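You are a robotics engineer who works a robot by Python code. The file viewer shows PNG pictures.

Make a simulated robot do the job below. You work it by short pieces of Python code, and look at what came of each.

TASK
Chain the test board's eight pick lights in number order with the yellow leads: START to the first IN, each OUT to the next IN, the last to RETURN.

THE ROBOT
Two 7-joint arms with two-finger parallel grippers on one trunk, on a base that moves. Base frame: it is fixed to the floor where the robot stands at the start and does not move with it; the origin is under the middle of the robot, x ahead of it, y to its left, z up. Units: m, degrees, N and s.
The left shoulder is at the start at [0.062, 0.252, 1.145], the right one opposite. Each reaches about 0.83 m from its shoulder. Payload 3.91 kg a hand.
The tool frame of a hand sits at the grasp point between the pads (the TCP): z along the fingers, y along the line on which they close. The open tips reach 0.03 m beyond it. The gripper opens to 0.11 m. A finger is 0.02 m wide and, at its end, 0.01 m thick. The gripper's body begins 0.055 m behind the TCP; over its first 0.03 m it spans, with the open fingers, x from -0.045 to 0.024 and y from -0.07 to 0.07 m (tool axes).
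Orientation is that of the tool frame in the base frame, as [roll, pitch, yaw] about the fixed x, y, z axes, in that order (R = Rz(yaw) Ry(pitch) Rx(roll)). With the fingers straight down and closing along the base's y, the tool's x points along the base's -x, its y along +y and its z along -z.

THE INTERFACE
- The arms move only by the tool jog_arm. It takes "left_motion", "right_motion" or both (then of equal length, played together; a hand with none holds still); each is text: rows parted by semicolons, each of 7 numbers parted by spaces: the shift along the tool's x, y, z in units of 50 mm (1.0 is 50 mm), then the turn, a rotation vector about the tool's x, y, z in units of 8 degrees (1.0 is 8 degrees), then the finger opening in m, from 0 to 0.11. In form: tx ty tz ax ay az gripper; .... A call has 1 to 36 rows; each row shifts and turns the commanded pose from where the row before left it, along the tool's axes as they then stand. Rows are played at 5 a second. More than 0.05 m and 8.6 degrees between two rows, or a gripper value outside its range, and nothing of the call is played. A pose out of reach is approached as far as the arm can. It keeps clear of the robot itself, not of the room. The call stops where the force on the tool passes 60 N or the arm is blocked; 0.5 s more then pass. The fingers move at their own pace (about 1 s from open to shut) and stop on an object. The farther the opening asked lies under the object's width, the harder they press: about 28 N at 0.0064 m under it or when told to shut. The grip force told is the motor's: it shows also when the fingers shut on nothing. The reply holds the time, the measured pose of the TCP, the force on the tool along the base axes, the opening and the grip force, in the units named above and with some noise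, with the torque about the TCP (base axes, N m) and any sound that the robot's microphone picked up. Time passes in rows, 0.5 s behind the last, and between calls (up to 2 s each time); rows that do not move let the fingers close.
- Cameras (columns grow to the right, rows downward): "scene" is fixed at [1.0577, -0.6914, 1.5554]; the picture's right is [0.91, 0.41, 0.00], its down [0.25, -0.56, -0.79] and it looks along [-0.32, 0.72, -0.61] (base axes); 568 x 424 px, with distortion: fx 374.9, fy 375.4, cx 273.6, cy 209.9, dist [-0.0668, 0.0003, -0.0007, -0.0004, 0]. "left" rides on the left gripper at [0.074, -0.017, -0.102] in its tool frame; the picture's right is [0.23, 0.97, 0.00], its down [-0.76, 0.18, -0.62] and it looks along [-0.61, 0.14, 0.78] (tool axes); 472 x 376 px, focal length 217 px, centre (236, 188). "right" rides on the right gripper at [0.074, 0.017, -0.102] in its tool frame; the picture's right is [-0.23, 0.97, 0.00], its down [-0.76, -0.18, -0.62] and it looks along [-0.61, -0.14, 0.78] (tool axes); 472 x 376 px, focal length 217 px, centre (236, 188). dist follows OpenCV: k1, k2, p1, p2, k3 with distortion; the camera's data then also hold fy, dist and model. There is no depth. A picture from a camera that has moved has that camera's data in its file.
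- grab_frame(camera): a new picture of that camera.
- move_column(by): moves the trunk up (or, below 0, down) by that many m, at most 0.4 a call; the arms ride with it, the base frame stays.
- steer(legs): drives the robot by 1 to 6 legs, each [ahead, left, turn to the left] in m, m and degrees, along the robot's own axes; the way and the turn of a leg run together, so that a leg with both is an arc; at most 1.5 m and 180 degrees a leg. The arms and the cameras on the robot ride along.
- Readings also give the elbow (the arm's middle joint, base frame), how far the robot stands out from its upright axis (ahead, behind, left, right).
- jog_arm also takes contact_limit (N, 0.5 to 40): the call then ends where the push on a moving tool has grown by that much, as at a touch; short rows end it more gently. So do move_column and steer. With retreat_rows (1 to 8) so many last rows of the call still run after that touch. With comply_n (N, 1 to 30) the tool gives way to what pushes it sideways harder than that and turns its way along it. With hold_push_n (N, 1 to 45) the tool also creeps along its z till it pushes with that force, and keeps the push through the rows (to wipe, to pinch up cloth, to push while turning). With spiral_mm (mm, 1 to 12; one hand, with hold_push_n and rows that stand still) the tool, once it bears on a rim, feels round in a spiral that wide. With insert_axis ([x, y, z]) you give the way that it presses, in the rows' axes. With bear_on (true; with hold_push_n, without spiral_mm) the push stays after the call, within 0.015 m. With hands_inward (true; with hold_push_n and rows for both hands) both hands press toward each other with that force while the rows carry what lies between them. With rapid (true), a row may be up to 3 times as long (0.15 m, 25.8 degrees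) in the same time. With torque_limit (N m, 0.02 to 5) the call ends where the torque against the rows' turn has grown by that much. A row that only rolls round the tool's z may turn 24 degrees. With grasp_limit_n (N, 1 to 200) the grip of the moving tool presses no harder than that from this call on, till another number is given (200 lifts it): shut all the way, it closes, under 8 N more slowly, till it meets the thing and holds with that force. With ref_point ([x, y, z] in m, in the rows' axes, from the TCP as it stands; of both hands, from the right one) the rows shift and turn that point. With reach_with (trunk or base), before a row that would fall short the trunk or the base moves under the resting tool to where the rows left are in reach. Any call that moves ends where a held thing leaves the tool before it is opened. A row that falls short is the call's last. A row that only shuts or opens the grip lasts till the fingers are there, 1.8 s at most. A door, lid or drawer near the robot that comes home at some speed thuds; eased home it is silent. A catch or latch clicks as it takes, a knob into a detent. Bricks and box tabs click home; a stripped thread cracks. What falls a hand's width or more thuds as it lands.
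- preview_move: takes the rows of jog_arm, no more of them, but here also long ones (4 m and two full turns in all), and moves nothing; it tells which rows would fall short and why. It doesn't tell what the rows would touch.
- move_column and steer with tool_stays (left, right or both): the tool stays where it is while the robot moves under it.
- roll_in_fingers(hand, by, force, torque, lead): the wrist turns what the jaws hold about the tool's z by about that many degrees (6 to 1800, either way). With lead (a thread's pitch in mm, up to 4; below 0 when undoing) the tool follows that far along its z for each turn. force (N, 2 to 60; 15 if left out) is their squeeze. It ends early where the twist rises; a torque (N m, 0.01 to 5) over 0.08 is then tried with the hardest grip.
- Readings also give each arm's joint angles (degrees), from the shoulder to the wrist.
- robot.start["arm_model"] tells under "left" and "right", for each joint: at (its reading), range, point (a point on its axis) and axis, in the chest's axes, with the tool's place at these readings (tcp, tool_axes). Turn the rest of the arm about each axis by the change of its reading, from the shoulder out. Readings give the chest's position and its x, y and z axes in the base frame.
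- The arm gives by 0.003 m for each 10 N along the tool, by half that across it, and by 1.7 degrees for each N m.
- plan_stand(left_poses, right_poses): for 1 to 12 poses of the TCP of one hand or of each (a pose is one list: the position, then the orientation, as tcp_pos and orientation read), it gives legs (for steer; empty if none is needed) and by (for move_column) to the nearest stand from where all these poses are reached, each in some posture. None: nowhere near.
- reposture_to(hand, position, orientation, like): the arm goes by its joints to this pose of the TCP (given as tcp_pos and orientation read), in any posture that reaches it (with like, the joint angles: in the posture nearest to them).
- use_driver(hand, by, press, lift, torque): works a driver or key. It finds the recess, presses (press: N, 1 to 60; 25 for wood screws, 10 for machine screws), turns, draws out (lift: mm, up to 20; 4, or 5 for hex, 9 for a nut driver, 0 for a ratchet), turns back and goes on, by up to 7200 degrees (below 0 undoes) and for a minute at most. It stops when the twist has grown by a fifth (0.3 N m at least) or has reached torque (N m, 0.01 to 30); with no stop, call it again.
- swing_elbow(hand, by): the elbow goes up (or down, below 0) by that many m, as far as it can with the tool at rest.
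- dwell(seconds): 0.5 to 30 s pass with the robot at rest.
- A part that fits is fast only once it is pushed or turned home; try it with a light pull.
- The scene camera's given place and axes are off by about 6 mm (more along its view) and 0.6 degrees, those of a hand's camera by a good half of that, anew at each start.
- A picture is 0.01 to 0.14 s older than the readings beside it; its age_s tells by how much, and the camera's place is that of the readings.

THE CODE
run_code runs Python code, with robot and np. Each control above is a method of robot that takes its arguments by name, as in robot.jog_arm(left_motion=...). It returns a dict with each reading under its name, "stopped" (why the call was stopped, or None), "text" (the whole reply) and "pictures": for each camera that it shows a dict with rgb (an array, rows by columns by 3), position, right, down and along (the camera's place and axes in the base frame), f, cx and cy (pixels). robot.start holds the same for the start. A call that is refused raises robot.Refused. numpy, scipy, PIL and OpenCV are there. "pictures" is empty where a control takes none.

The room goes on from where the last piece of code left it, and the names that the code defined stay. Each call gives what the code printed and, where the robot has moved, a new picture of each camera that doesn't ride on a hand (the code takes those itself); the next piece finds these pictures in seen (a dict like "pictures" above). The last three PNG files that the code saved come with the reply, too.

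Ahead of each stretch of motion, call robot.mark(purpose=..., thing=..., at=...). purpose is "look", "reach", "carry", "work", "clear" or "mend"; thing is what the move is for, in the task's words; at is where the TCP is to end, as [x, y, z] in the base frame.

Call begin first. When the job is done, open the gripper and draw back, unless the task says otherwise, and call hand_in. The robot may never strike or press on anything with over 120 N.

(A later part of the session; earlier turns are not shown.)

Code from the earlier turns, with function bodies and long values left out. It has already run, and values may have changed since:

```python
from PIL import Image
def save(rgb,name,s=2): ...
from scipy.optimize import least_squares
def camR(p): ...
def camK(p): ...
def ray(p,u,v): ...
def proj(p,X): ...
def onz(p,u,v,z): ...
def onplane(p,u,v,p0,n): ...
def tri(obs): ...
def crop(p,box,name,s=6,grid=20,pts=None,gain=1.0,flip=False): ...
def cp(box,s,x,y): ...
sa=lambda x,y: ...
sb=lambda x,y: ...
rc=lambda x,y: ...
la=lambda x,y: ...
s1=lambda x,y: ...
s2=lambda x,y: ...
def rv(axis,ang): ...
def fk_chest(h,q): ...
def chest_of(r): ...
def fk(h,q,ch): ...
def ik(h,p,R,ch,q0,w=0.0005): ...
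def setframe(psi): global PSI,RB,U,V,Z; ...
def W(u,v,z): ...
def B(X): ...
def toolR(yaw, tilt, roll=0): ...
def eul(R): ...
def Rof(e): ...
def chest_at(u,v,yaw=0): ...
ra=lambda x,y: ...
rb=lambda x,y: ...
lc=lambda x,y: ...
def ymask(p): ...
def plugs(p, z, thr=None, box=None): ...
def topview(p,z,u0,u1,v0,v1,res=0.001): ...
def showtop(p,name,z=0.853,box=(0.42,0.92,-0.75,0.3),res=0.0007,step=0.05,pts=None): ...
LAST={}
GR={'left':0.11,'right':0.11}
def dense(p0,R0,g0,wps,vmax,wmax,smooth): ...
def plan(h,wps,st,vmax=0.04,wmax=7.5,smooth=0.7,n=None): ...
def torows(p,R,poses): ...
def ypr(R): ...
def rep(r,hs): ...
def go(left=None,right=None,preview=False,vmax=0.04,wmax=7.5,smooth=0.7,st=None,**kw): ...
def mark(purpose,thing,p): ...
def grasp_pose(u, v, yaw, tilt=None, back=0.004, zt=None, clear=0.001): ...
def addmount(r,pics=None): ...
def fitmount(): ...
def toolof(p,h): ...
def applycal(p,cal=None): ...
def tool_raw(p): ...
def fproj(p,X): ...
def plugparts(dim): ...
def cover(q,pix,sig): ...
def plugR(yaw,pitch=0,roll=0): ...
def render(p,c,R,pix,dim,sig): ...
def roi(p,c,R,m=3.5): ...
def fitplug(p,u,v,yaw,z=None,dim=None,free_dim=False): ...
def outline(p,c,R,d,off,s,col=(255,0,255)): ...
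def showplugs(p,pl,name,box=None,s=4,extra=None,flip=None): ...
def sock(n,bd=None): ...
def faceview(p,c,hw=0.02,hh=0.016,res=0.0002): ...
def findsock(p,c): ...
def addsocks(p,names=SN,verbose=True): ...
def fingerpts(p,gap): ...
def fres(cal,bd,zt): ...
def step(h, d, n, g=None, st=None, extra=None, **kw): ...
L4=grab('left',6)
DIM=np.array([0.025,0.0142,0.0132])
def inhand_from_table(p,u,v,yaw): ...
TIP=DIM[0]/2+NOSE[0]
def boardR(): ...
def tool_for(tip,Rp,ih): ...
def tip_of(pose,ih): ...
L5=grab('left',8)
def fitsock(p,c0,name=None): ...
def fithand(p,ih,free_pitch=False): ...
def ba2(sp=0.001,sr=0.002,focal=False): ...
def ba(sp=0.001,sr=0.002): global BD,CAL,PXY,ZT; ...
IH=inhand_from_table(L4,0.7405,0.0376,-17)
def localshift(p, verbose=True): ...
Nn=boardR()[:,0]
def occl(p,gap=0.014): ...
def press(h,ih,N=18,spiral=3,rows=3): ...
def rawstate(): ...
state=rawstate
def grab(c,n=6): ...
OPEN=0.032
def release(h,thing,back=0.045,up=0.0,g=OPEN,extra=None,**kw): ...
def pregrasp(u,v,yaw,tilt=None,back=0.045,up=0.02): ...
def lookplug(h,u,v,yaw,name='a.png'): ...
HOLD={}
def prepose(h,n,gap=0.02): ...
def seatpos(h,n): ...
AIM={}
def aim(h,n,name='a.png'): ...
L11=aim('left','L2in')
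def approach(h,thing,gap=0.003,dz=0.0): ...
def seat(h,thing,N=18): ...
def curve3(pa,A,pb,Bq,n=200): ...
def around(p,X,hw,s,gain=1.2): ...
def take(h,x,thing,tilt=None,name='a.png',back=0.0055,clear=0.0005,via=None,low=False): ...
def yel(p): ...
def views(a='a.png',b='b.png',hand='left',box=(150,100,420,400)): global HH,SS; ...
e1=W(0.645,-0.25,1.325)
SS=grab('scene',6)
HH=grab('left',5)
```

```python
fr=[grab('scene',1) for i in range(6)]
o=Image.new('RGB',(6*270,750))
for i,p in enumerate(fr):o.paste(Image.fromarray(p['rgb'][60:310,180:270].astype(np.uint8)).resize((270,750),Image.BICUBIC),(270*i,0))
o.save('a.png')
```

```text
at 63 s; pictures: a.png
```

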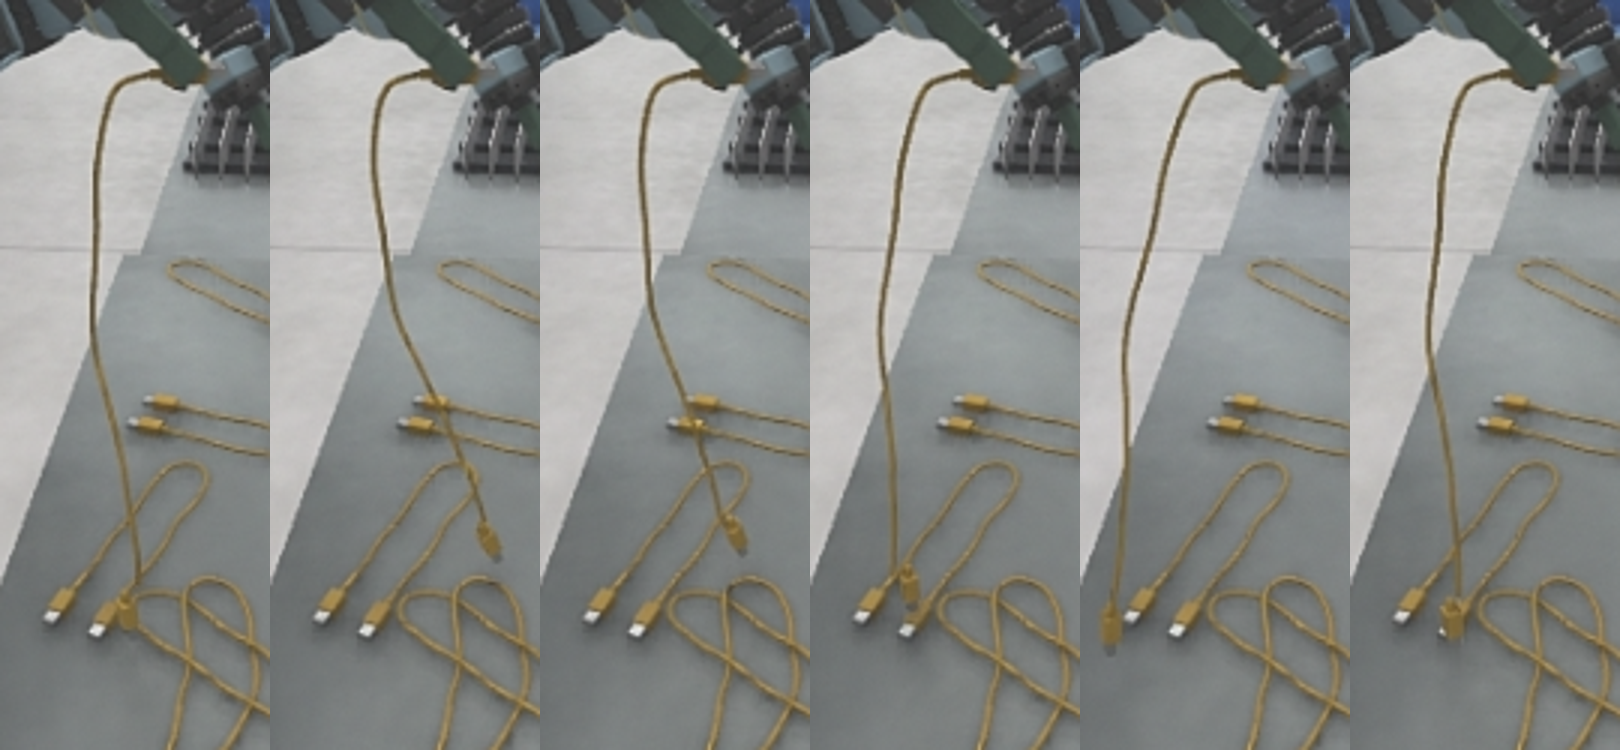

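```python
wp=[(W(0.765,-0.225,1.335),toolR(8,42),0.0,0.015),(W(0.765,-0.225,1.283),toolR(6,42),0.0,0.004)]
go(right=wp,preview=True)
mark('carry','yellow lead, plug to IN of light 2',seatpos('right','U1in'))
r=go(right=wp)
fr=[grab('scene',1) for i in range(3)]
o=Image.new('RGB',(3*480,840))
for i,p in enumerate(fr):o.paste(Image.fromarray(p['rgb'][70:280,220:340].astype(np.uint8)).resize((480,840),Image.BICUBIC),(480*i,0))
o.save('a.png')
HH=grab('left',2);crop(HH,(0,0,250,140),'b.png',5,flip=True,grid=0)
```

```text
28 rows right hand would fall short: row 2, 3, 4, 5, 6, 7, 8, 9, 10, 11, 12, 13, 14, 15, 16, 17, 20, 21, 22, 23 (row 2: the arm would meet the robot's body; short by 0.007 m and 0.0 degrees; another posture of the arm reaches the last pose; with reach_with the robot looks for a place from which the rows are in reach)
t 67.6 stopped None
  right [ 0.6341 -0.3317  1.3345] [18.1 41.   0.2] F [ 0.3 -0.3 -0.6] T [-0.03  0.    0.  ] gap 0.0138 27.9 q [156, 34, -70, 109, -81, 97, -117] elb [ 0.5  -0.65  1.33]
  >> ["right hand out of reach, approached as far as the arm can: row 2 (row 2: the arm would meet the robot's body; short by 0.006 m and 0.0 degrees)", "right joints allow a turn about the tool's z of: [0.0, -50.0]"]
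at 70 s; pictures: scene, a.png, b.png
```

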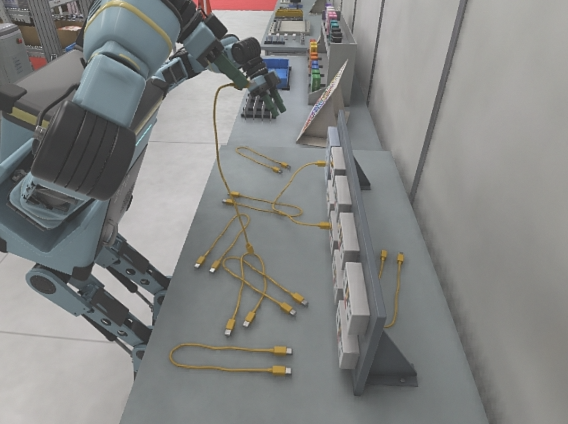

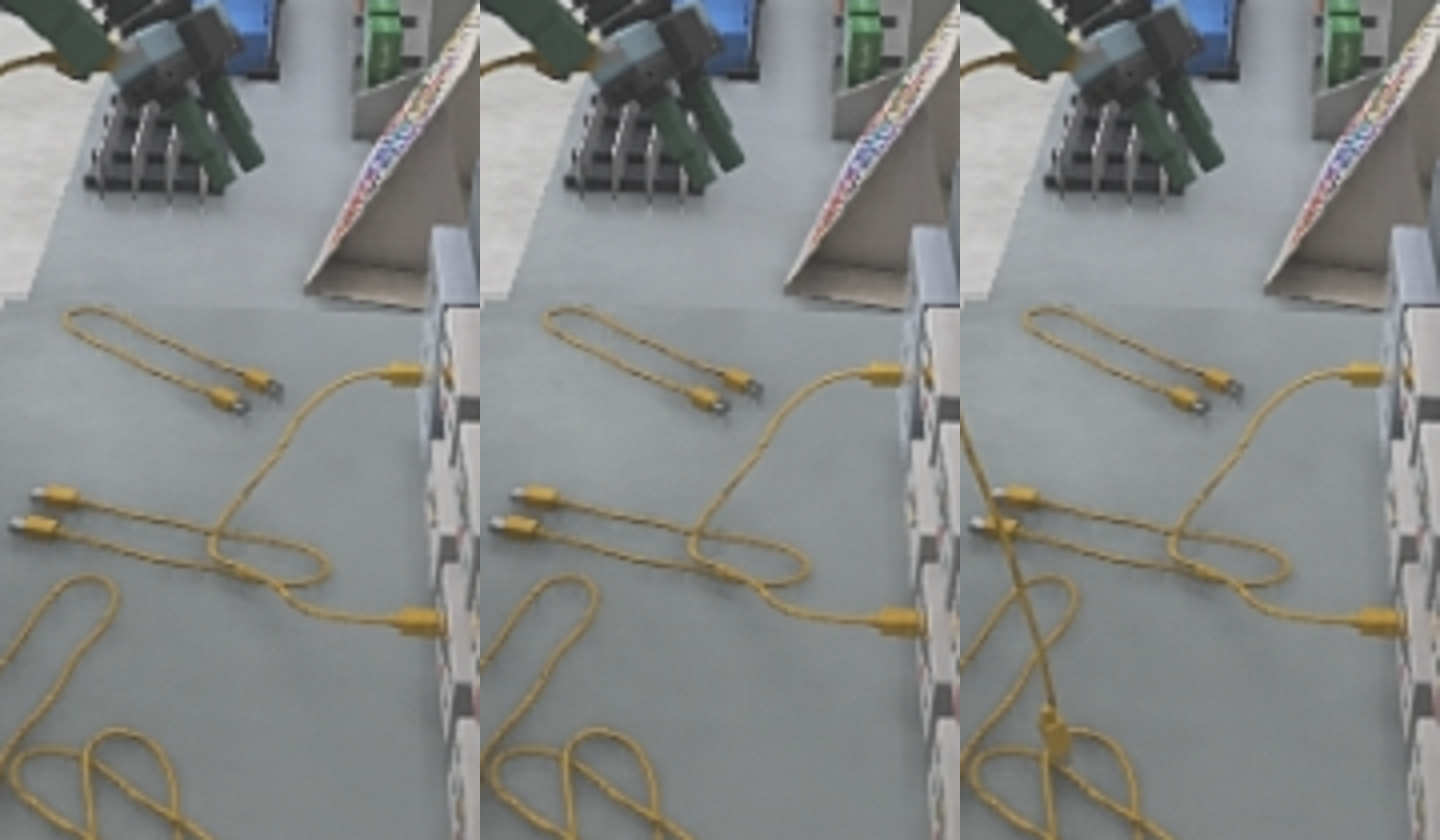

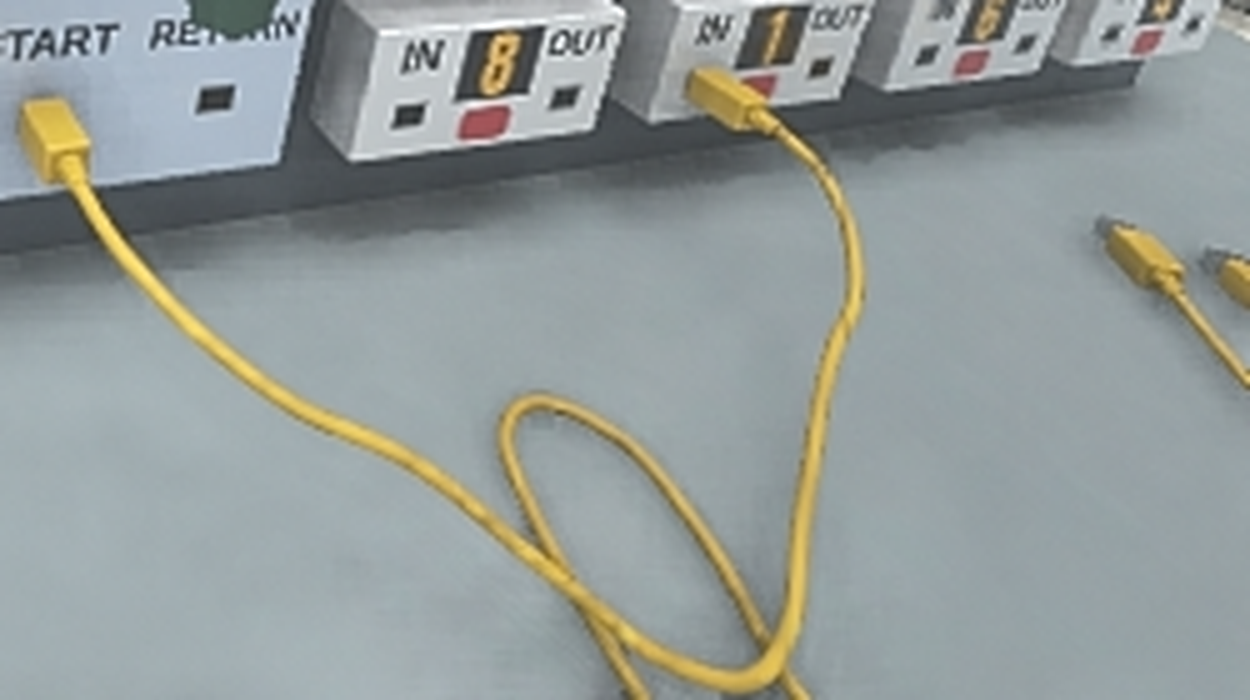

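```python
_go0=go
class Short(Exception):pass
def rowsfor(left=None,right=None,vmax=0.04,wmax=7.5,smooth=0.7,st=None):
    st=st or state();W_={h:w for h,w in [('left',left),('right',right)] if w}
    n=max(len(plan(h,w,st,vmax,wmax,smooth)) for h,w in W_.items())
    return n,{h:torows(*st[h],plan(h,w,st,vmax,wmax,smooth,n)) for h,w in W_.items()}
def prev(left=None,right=None,**k):
    n,rows=rowsfor(left,right,**k);return n,robot.preview_move(**{h+'_motion':'; '.join(x[:36]) for h,x in rows.items()})['text']
def go(left=None,right=None,vmax=0.04,wmax=7.5,smooth=0.7,st=None,**kw):
    n,t=prev(left,right,vmax=vmax,wmax=wmax,smooth=smooth,st=st)
    if 'every row is in reach' not in t or n>36: raise Short(str(n)+' '+t)
    return _go0(left,right,False,vmax,wmax,smooth,st,**kw)
for a,b,c in [((0.73,-0.335,1.33),(0.765,-0.225),(15,35)),((0.76,-0.335,1.325),(0.765,-0.235),(20,30)),((0.76,-0.335,1.325),(0.775,-0.24),(30,35)),((0.76,-0.335,1.325),(0.775,-0.24),(10,25))]:
    wp=[(W(*a),toolR(18,38),0.0,0.015),(W(*b,1.325),toolR(*c),0.0,0.015),(W(*b,1.283),toolR(*c),0.0,0.004)]
    print(a,b,c,prev(right=wp))
```

```text
(0.73, -0.335, 1.33) (0.765, -0.225) (15, 35) (28, 'every row is in reach')
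(0.76, -0.335, 1.325) (0.765, -0.235) (20, 30) (29, 'every row is in reach')
(0.76, -0.335, 1.325) (0.775, -0.24) (30, 35) (29, 'every row is in reach')
(0.76, -0.335, 1.325) (0.775, -0.24) (10, 25) (29, 'every row is in reach')
at 75 s; pictures: scene
```

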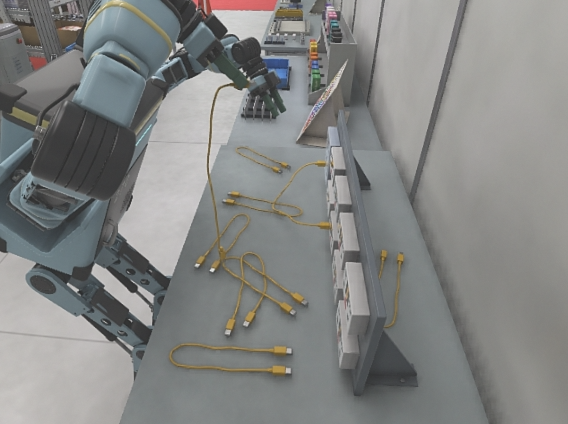

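```python
wp=[(W(0.72,-0.325,1.335),toolR(18,38),0.0,0.015),(W(0.765,-0.225,1.325),toolR(15,37),0.0,0.015),(W(0.76,-0.225,1.275),toolR(15,37),0.0,0.004)]
try: r=go(right=wp)
except Short as e:
    print(e);wp[0]=(W(0.73,-0.335,1.33),toolR(18,38),0.0,0.015);wp[1]=(wp[1][0],toolR(15,35),0.0,0.015);r=go(right=wp)
fr=[grab('scene',1) for i in range(3)]
o=Image.new('RGB',(3*480,840))
for i,p in enumerate(fr):o.paste(Image.fromarray(p['rgb'][70:280,220:340].astype(np.uint8)).resize((480,840),Image.BICUBIC),(480*i,0))
o.save('a.png')
HH=grab('left',2);crop(HH,(0,0,250,140),'b.png',5,flip=True,grid=0)
```

```text
t 85.1 stopped None
  right [ 0.7585 -0.2256  1.2757] [15.1 37.1 -0.2] F [ 0.1 -0.4 -0.4] T [ 0.03  0.01 -0.03] gap 0.0138 28.2 q [147, 14, -80, 84, -93, 90, -122] elb [ 0.56 -0.53  1.32]
  >> ["right joints allow a turn about the tool's z of: [290.0, -50.0]"]
at 85 s; pictures: scene, a.png, b.png
```

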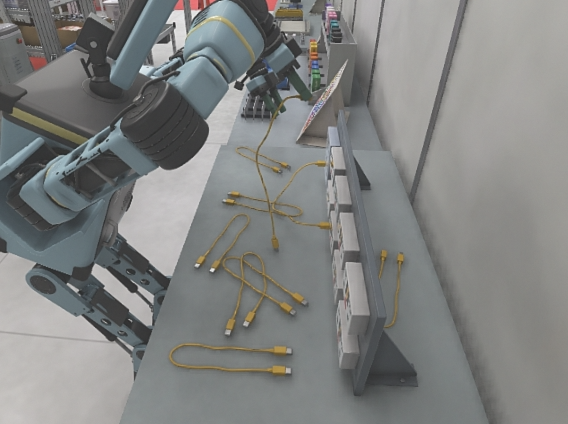

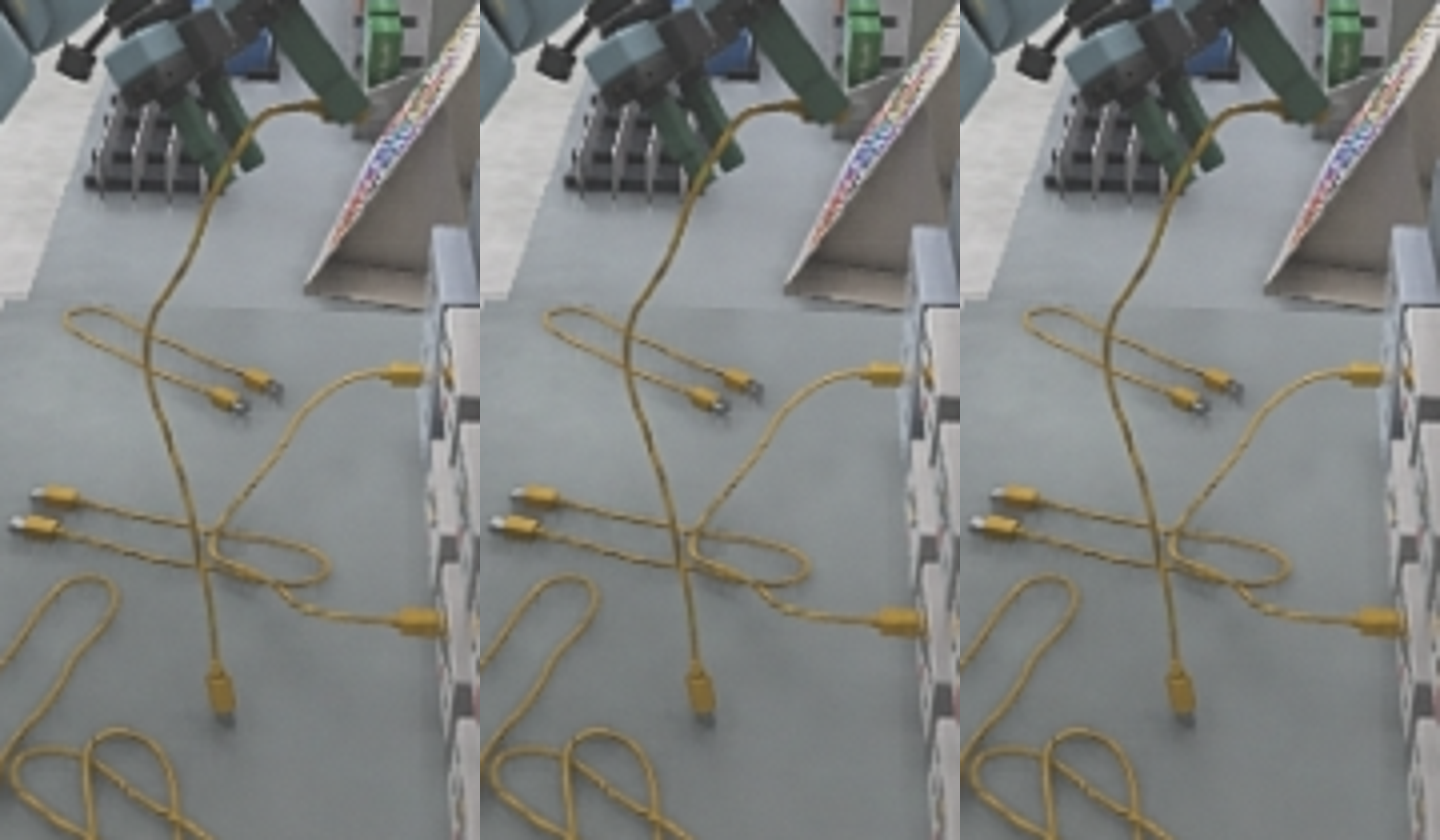

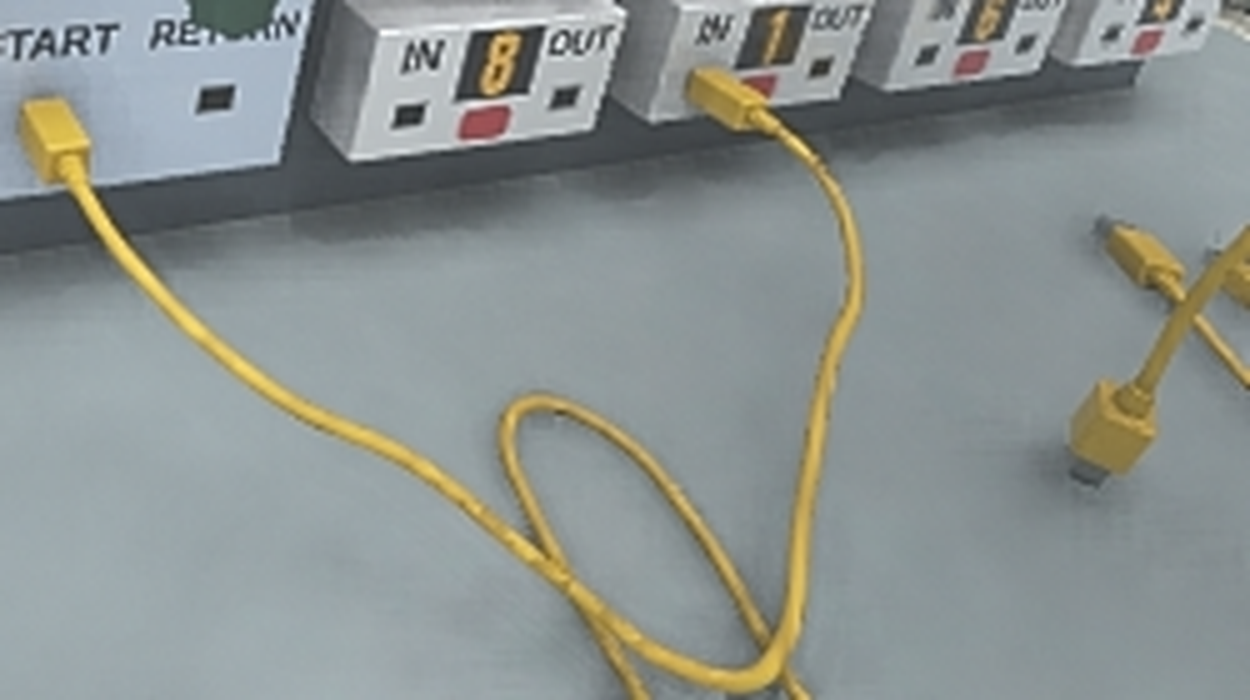

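```python
pi_,Ri=prepose('right','U1in')
r=go(right=[(W(0.715,-0.19,1.14),toolR(8,43),0.0,0.022),(pi_-Nn*0.025+Z*0.005,Ri,0.0,0.025),(pi_,Ri,0.0,0.015)])
R20=aim('right','U1in')
SS=grab('scene',5);crop(SS,(170,120,350,340),'b.png',5,gain=1.2);HH=grab('left',4);crop(HH,(0,0,300,200),'c.png',4,flip=True,grid=0)
```

```text
t 88.9 stopped None
  right [ 0.7948 -0.0943  1.0363] [-0.5 44.9 -0.1] F [-0.1 -0.3  0.2] T [ 0.02 -0.01  0.02] gap 0.0138 28.0 q [129, -10, -101, 75, -119, 79, -88] elb [ 0.6  -0.39  1.21]
  >> ["right joints allow a turn about the tool's z of: [280.0, -50.0]"]
in hand shift [ 1.51  0.08 -0.48 -1.86] rms 0.157
in hand shift [ 2.04 -0.02 -0.64 -5.8 ] rms 0.231
board shift mm [ 1.11 -0.06  0.77] ['RETURN', 'L1in', 'L1out', 'L2out', 'U1out', 'U2in', 'U2out'] res [-0.1 -0.   0.1 -0.  -0.1  0.  -0.3  0.1  0.  -0.   0.1 -0.   0.1  0. ]
socket shift v,z mm [-0.06 -0.05] sd [0.08 0.09] rms 0.032 hi/lo 138 43
tip - socket [-0.0208 -0.0021 -0.0027] socket - model [ 1.1 -0.1  0.7]
at 89 s; pictures: scene, a.png, b.png, c.png
```

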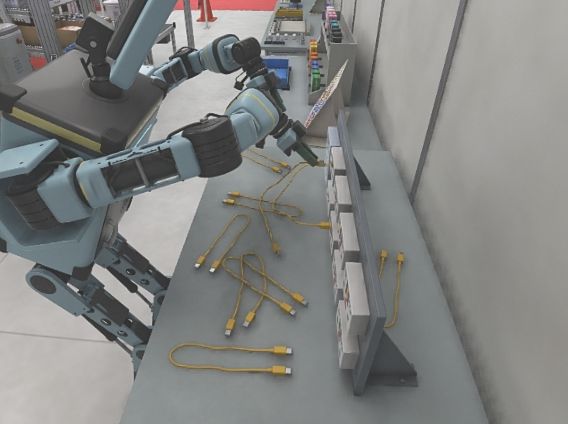

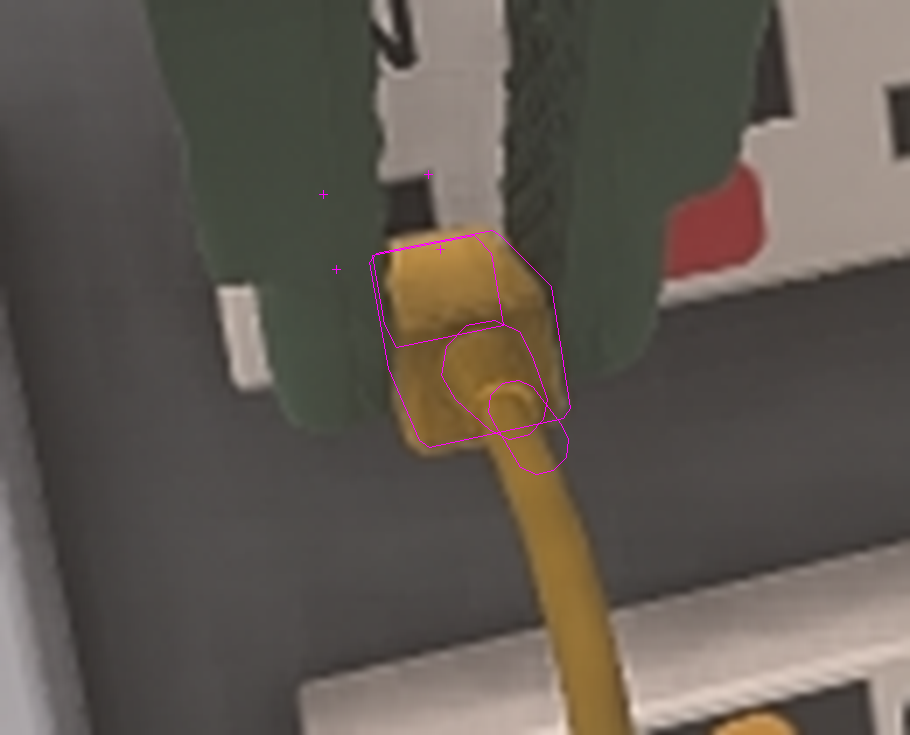

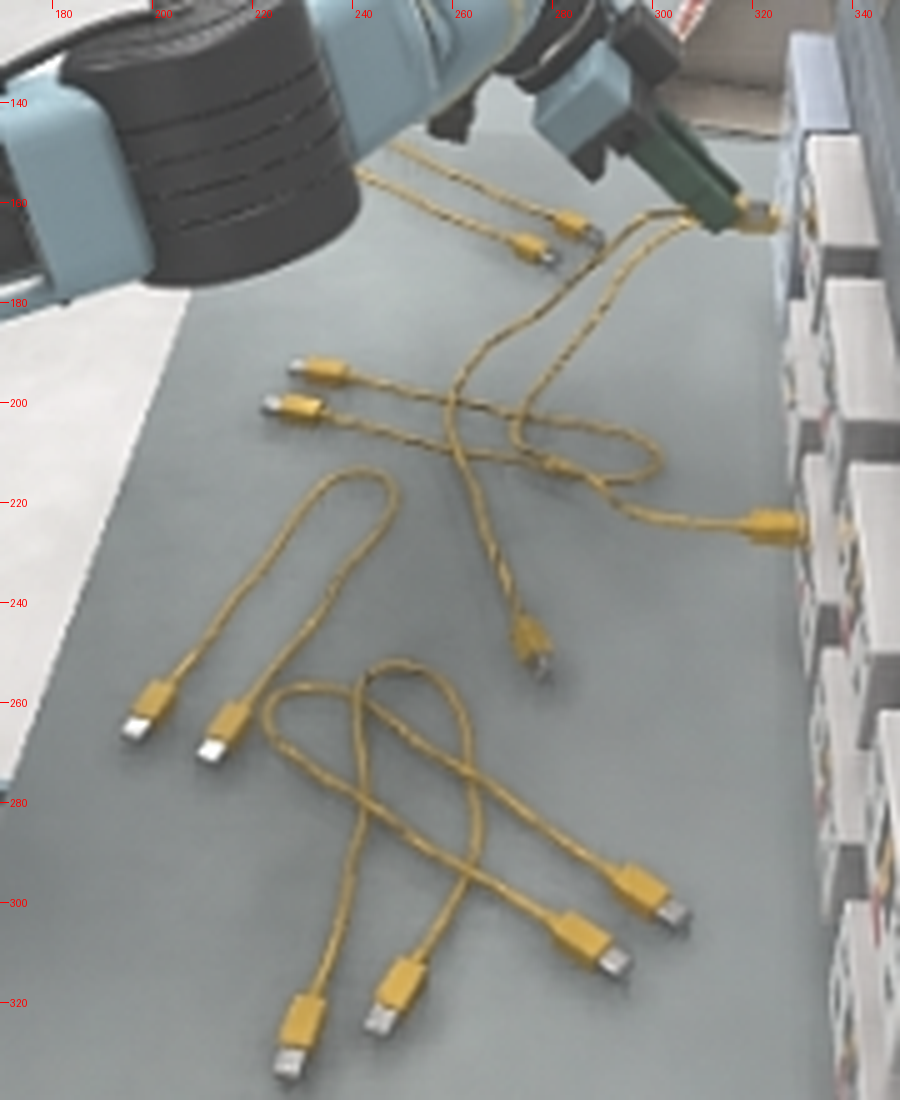

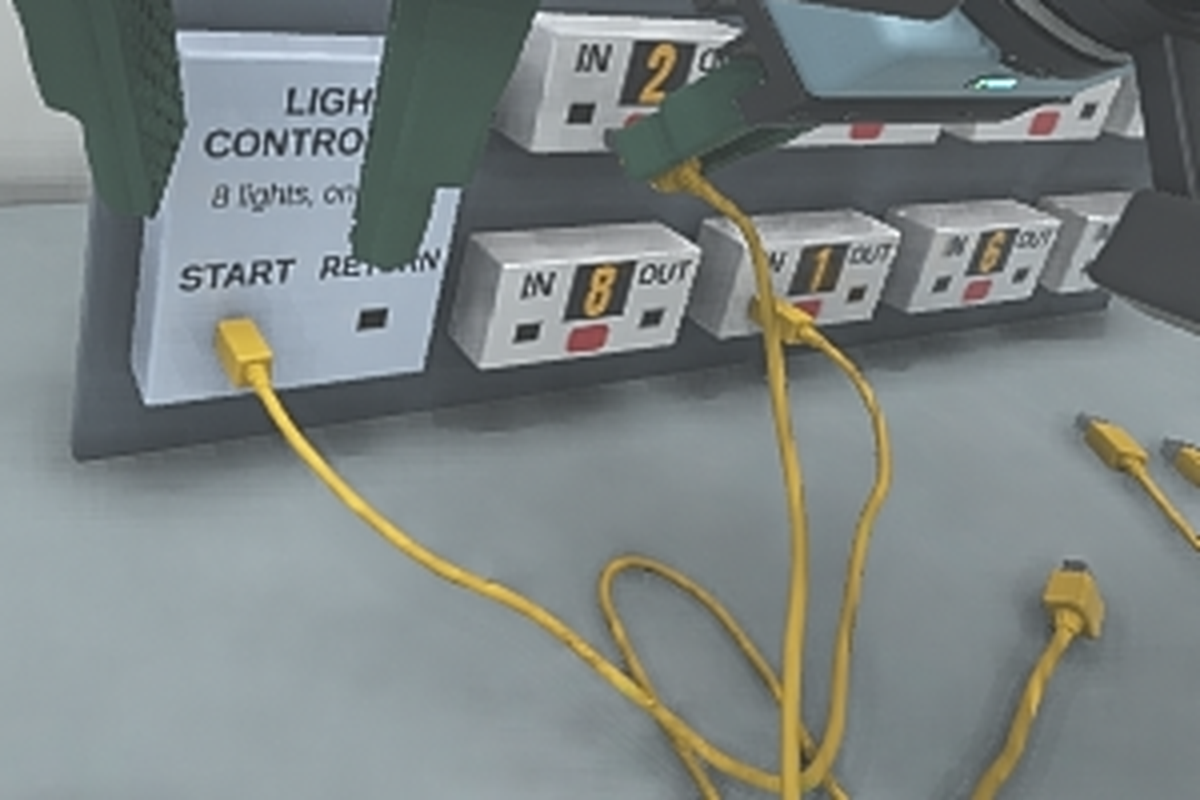

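```python
def fithand2(p,ih,x_prior=0.5,verbose=True,show=None):
    # body only; pixels near the cable's exit are left out
    pt,Rt=tool_raw(p);Y=yel(p);c0=pt+Rt@ih[0];R0=Rt@ih[1];body,cone,cab,nose=plugparts(DIM)
    def mk(x): return c0+R0@(x[:3]/1000),R0@rv([0,1,0],np.radians(x[3]))
    pix=roi(p,c0,R0,5)
    big=np.vstack([cab*[1,2.6,2.6],cone*[1,1.3,1.3]]);
    pix=pix[cover(fproj(p,c0+big@R0.T),pix,0.1)<0.5]
    # the near finger hides one side
    sg=-1 if p['cam']=='left' else 1
    X=np.array([[x,sg*(0.0071+t),z] for x in(-0.0105,0.0105) for t in(-0.0006,0.012) for z in(0.031,-0.04)])
    pix=pix[cover(fproj(p,pt+X@Rt.T),pix,0.1)<0.5]
    y=Y[pix[:,1],pix[:,0]]
    def f(x):
        c,R=mk(x);return np.r_[cover(fproj(p,c+body@R.T),pix,0.4)-y,x[0]*x_prior,x[3]*0.02]
    s=least_squares(f,np.zeros(4),loss='soft_l1',f_scale=0.3)
    c,R=mk(s.x)
    if verbose:print('in hand shift',s.x.round(2),'rms',np.sqrt((s.fun**2).mean()).round(3))
    if show:showplugs(p,[(c,R)],show,s=9)
    return s.x,(Rt.T@(c-pt),Rt.T@R)
ih=HOLD['right']
for pr in(3,0.3):
    fithand2(HOLD['rightpic'],ih,pr,show='a.png');fithand2(R20,ih,pr,show='b.png')
    fithand2(L4,IH,pr);fithand2(L5,IH,pr);fithand2(HOLD['leftpic'],HOLD['left'],pr);fithand2(L11,HOLD['left'],pr)
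```

```text
in hand shift [-0.01  0.5   0.07 -1.44] rms 0.069
in hand shift [-0.01  0.54  0.12 -5.11] rms 0.069
in hand shift [-0.01 -0.16 -0.07 -1.56] rms 0.052
in hand shift [-0.   -0.23  0.18 -1.63] rms 0.075
in hand shift [-0.01 -0.43  0.01 -0.43] rms 0.056
in hand shift [-0.01 -0.35 -0.3  -1.91] rms 0.071
in hand shift [-2.45  0.96  0.82 -0.33] rms 0.068
in hand shift [-2.33  0.96  0.83 -3.9 ] rms 0.068
in hand shift [-0.76 -0.28  0.16 -1.21] rms 0.051
in hand shift [-0.33 -0.28  0.27 -1.48] rms 0.075
in hand shift [-0.52 -0.52  0.17 -0.2 ] rms 0.055
in hand shift [-1.42 -0.58  0.14 -1.24] rms 0.07
at 89 s; pictures: a.png, b.png
```

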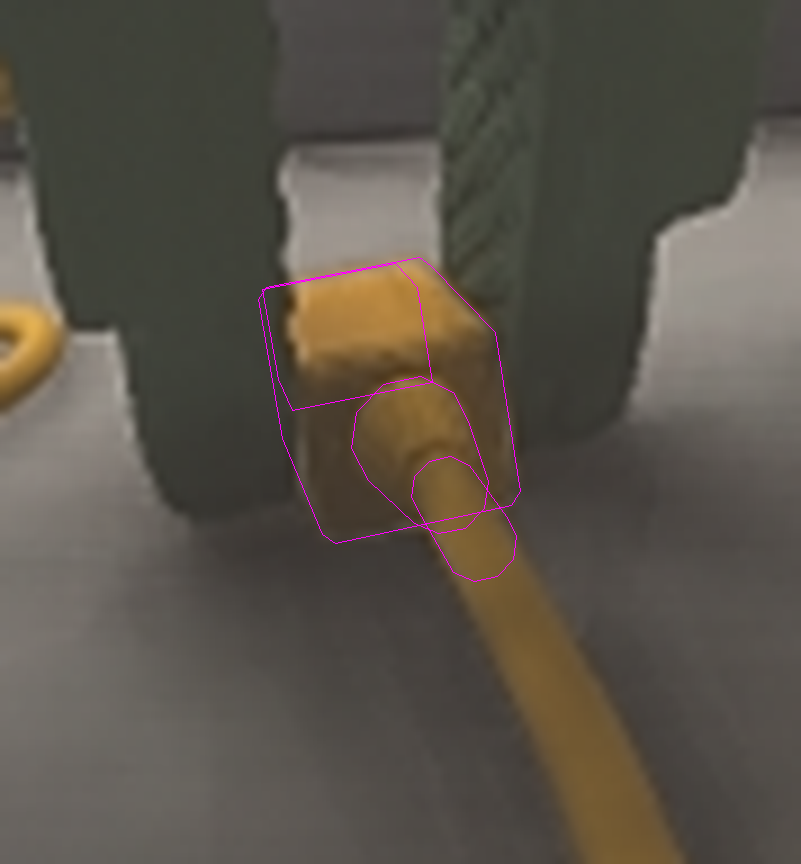

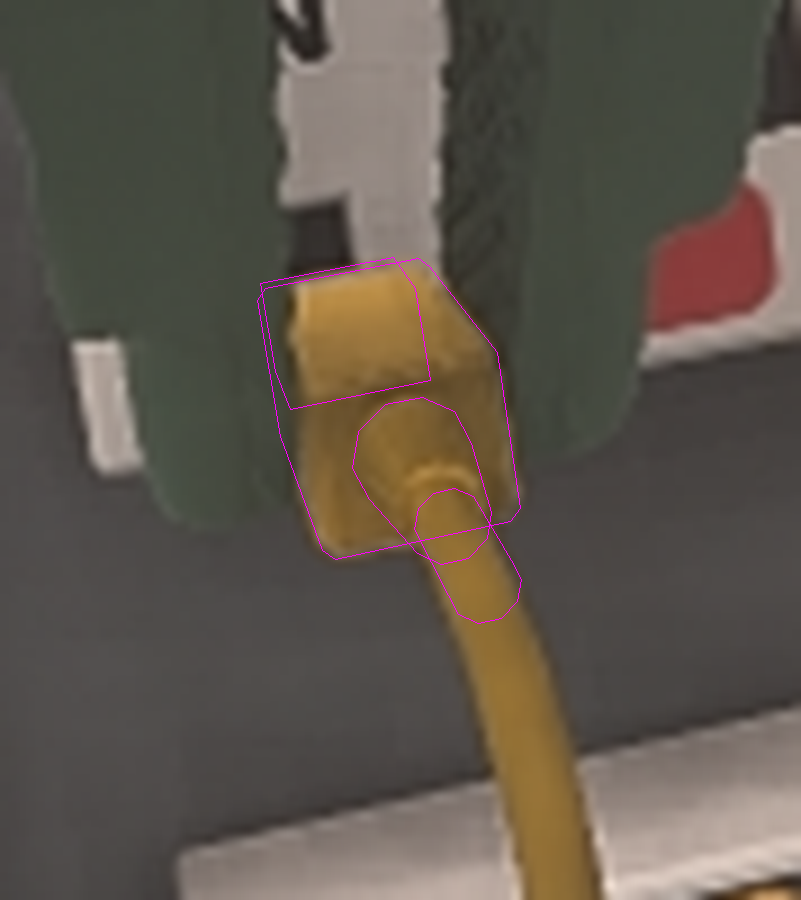

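```python
def ihnow(h,p):
    ih=HOLD[h+'0'];xa,_=fithand2(HOLD[h+'pic'],ih,3,False);xb,_=fithand2(p,ih,3,False)
    x=np.array([0,xb[1],xb[2]-xa[2],xb[3]-xa[3]]);print('in hand: table',xa.round(2),'now',xb.round(2))
    return ih[0]+ih[1]@(x[:3]/1000),ih[1]@rv([0,1,0],np.radians(x[3]))
HOLD['right0']=HOLD['right']
_take0=take
def take(h,*a,**k):
    ih=_take0(h,*a,**k);HOLD[h+'0']=ih;return ih
def aim(h,n,name='a.png'):
    p=grab(h,8);ih=HOLD[h]=ihnow(h,p)
    ds=localshift(p);c,q=fitsock(p,sock(n)+ds)
    tip,Rp=tip_of(tool_raw(p),ih);print('tip - socket',B(tip-c),'socket - model',(B(c-sock(n))*1000).round(1))
    showplugs(p,[(tip-Rp[:,0]*TIP,Rp)],name,box=(170,95,300,200),s=6,extra=q)
    AIM[h]=(n,c,p,ds);AIM[h+'ok']=np.linalg.norm(c-sock(n)-ds)<0.001;return p
R21=aim('right','U1in');assert AIM['rightok']
e=approach('right','yellow lead, plug to IN of light 2')
if np.hypot(e[1],e[2])<0.0012: print(seat('right','yellow lead, plug into IN of light 2'))
SS=grab('scene',6);HH=grab('left',6)
crop(SS,(250,215,310,275),'b.png',12,gain=1.2,grid=10);crop(HH,(0,15,80,95),'c.png',10,grid=10)
```

```text
in hand: table [-0.01  0.5   0.07 -1.44] now [-0.01  0.54  0.12 -5.09]
board shift mm [ 1.11 -0.06  0.77] ['RETURN', 'L1in', 'L1out', 'L2out', 'U1out', 'U2in', 'U2out'] res [-0.1 -0.   0.1 -0.  -0.1  0.  -0.3  0.1  0.  -0.   0.1 -0.   0.1  0. ]
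socket shift v,z mm [-0.06 -0.06] sd [0.08 0.09] rms 0.032 hi/lo 137 43
tip - socket [-0.0208 -0.0015 -0.0011] socket - model [ 1.1 -0.1  0.7]
t 90.3 stopped None
  right [ 0.8136 -0.0926  1.0389] [-0.2 41.6 -0. ] F [ 0.4 -0.4 -0.4] T [0.   0.01 0.04] gap 0.0138 27.5 q [128, -11, -100, 69, -116, 77, -94] elb [ 0.6  -0.39  1.21]
  >> ["right joints allow a turn about the tool's z of: [290.0, -50.0]"]
tip - socket [-0.003  -0.     -0.0002]
t 93.9 stopped stopped in row 3 (right hand): it sank and bears again, or is held from two sides; the commanded pose is now the measured one
  right [ 0.8285 -0.0919  1.0419] [-0.3 38.7 -0.4] F [-3.1 -1.6  0.6] T [-0.04 -0.02 -0.09] gap 0.0138 27.7 q [128, -13, -98, 61, -113, 77, -101] elb [ 0.59 -0.38  1.2 ]
  >> ["right joints allow a turn about the tool's z of: [270.0, -10.0]", 'the right tool went since the first touch: [0.0089, 0.0036, 0.0018]', 'heard: snap', 'stopped in row 3 (right hand): it sank and bears again, or is held from two sides; the commanded pose is now the measured one']
seated tip - socket [0.0111 0.0001 0.0003]
t 94.8 stopped None
  right [ 0.8283 -0.0919  1.0417] [-0.1 39.2 -0.2] F [2.2 0.2 3.3] T [ 0.04 -0.2  -0.03] gap 0.0138 27.5 q [128, -13, -98, 62, -113, 77, -100] elb [ 0.59 -0.38  1.2 ]
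  >> ["right joints allow a turn about the tool's z of: [270.0, -20.0]"]
after pull [0.011  0.     0.0004]
True
at 95 s; pictures: scene, a.png, b.png, c.png
```

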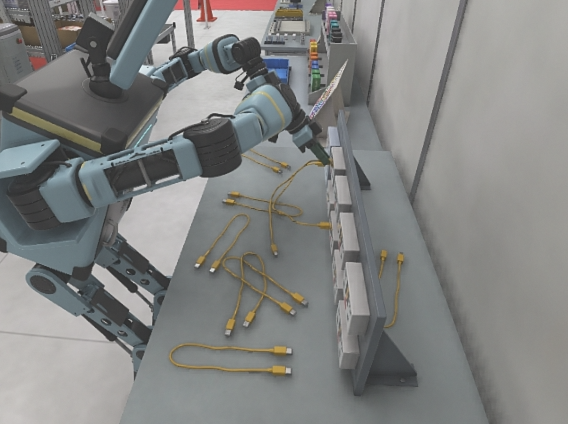

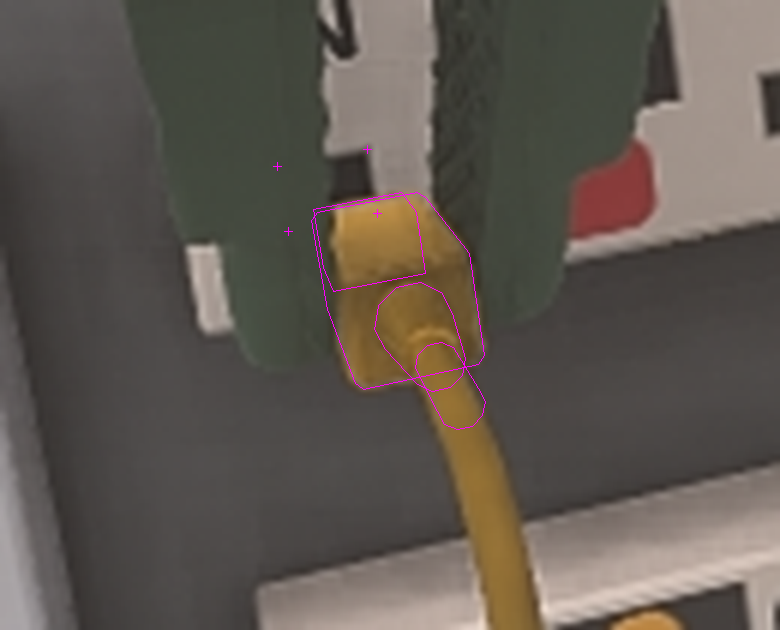

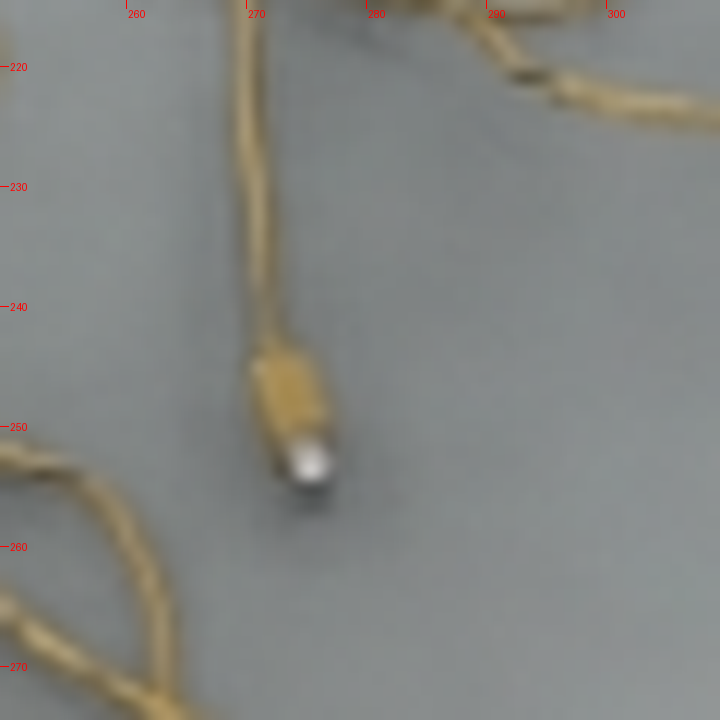

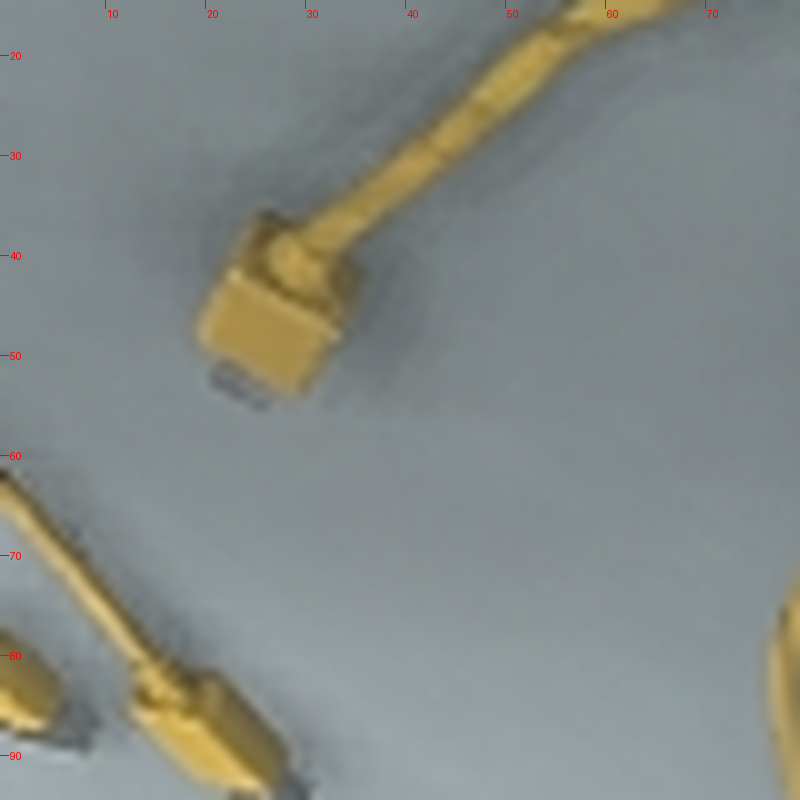

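```python
def release(h,thing,back=0.045,up=0.0,g=OPEN,extra=None,**kw):
    st=state();p,R=st[h];e=p-R[:,2]*back+Z*up
    wps=[(e,R,g,0.02)]+(extra or []);g0=GR[h];GR[h]=g
    poses=[(p,R,g)]+plan(h,wps,st,smooth=0.5);rows='; '.join(torows(p,R,poses))
    t=robot.preview_move(**{h+'_motion':rows})['text']
    if 'every row is in reach' not in t:GR[h]=g0;raise Short(t)
    mark('clear',thing,wps[-1][0])
    r=robot.jog_arm(**{h+'_motion':rows},**kw);GR[h]=wps[-1][2];LAST['r']=r;rep(r,[h]);return r
release('right','yellow lead, plug in IN of light 2',extra=[(W(0.68,-0.36,1.08),toolR(30,15),OPEN)])
S22=grab('scene',8);L22=grab('left',8);R22=grab('right',8)
crop(S22,(220,140,345,275),'a.png',8,gain=1.2,grid=10);crop(R22,(100,0,400,220),'b.png',5,grid=20);crop(L22,(0,0,250,200),'c.png',5,grid=20)
for p in(L11,R21):
    for q in [(472-1222/3,260-193/3),(472-238/3,260-42/3)] if p is L11 else [(472-218/3,260-181/3),(472-1192/3,260-30/3)]:
        pt,Rt=tool_raw(p);print(Rt.T@(onplane(p,*q,pt+Rt[:,0]*0.024,Rt[:,0])-pt))
```

```text
t 98.5 stopped None
  right [ 0.6795 -0.3584  1.0821] [29.9 14.4  0.1] F [-0.2  0.4 -0.8] T [-0.02 -0.    0.01] gap 0.0319 0.1 q [132, 40, -86, 116, -83, 87, -133] elb [ 0.55 -0.67  1.22]
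  >> ["right joints allow a turn about the tool's z of: [310.0, -40.0]"]
[ 0.024  -0.0532 -0.0556]
[ 0.024   0.0523 -0.0553]
[ 0.024   0.0532 -0.0562]
[ 0.024  -0.0519 -0.0558]
at 99 s; pictures: scene, a.png, b.png, c.png
```

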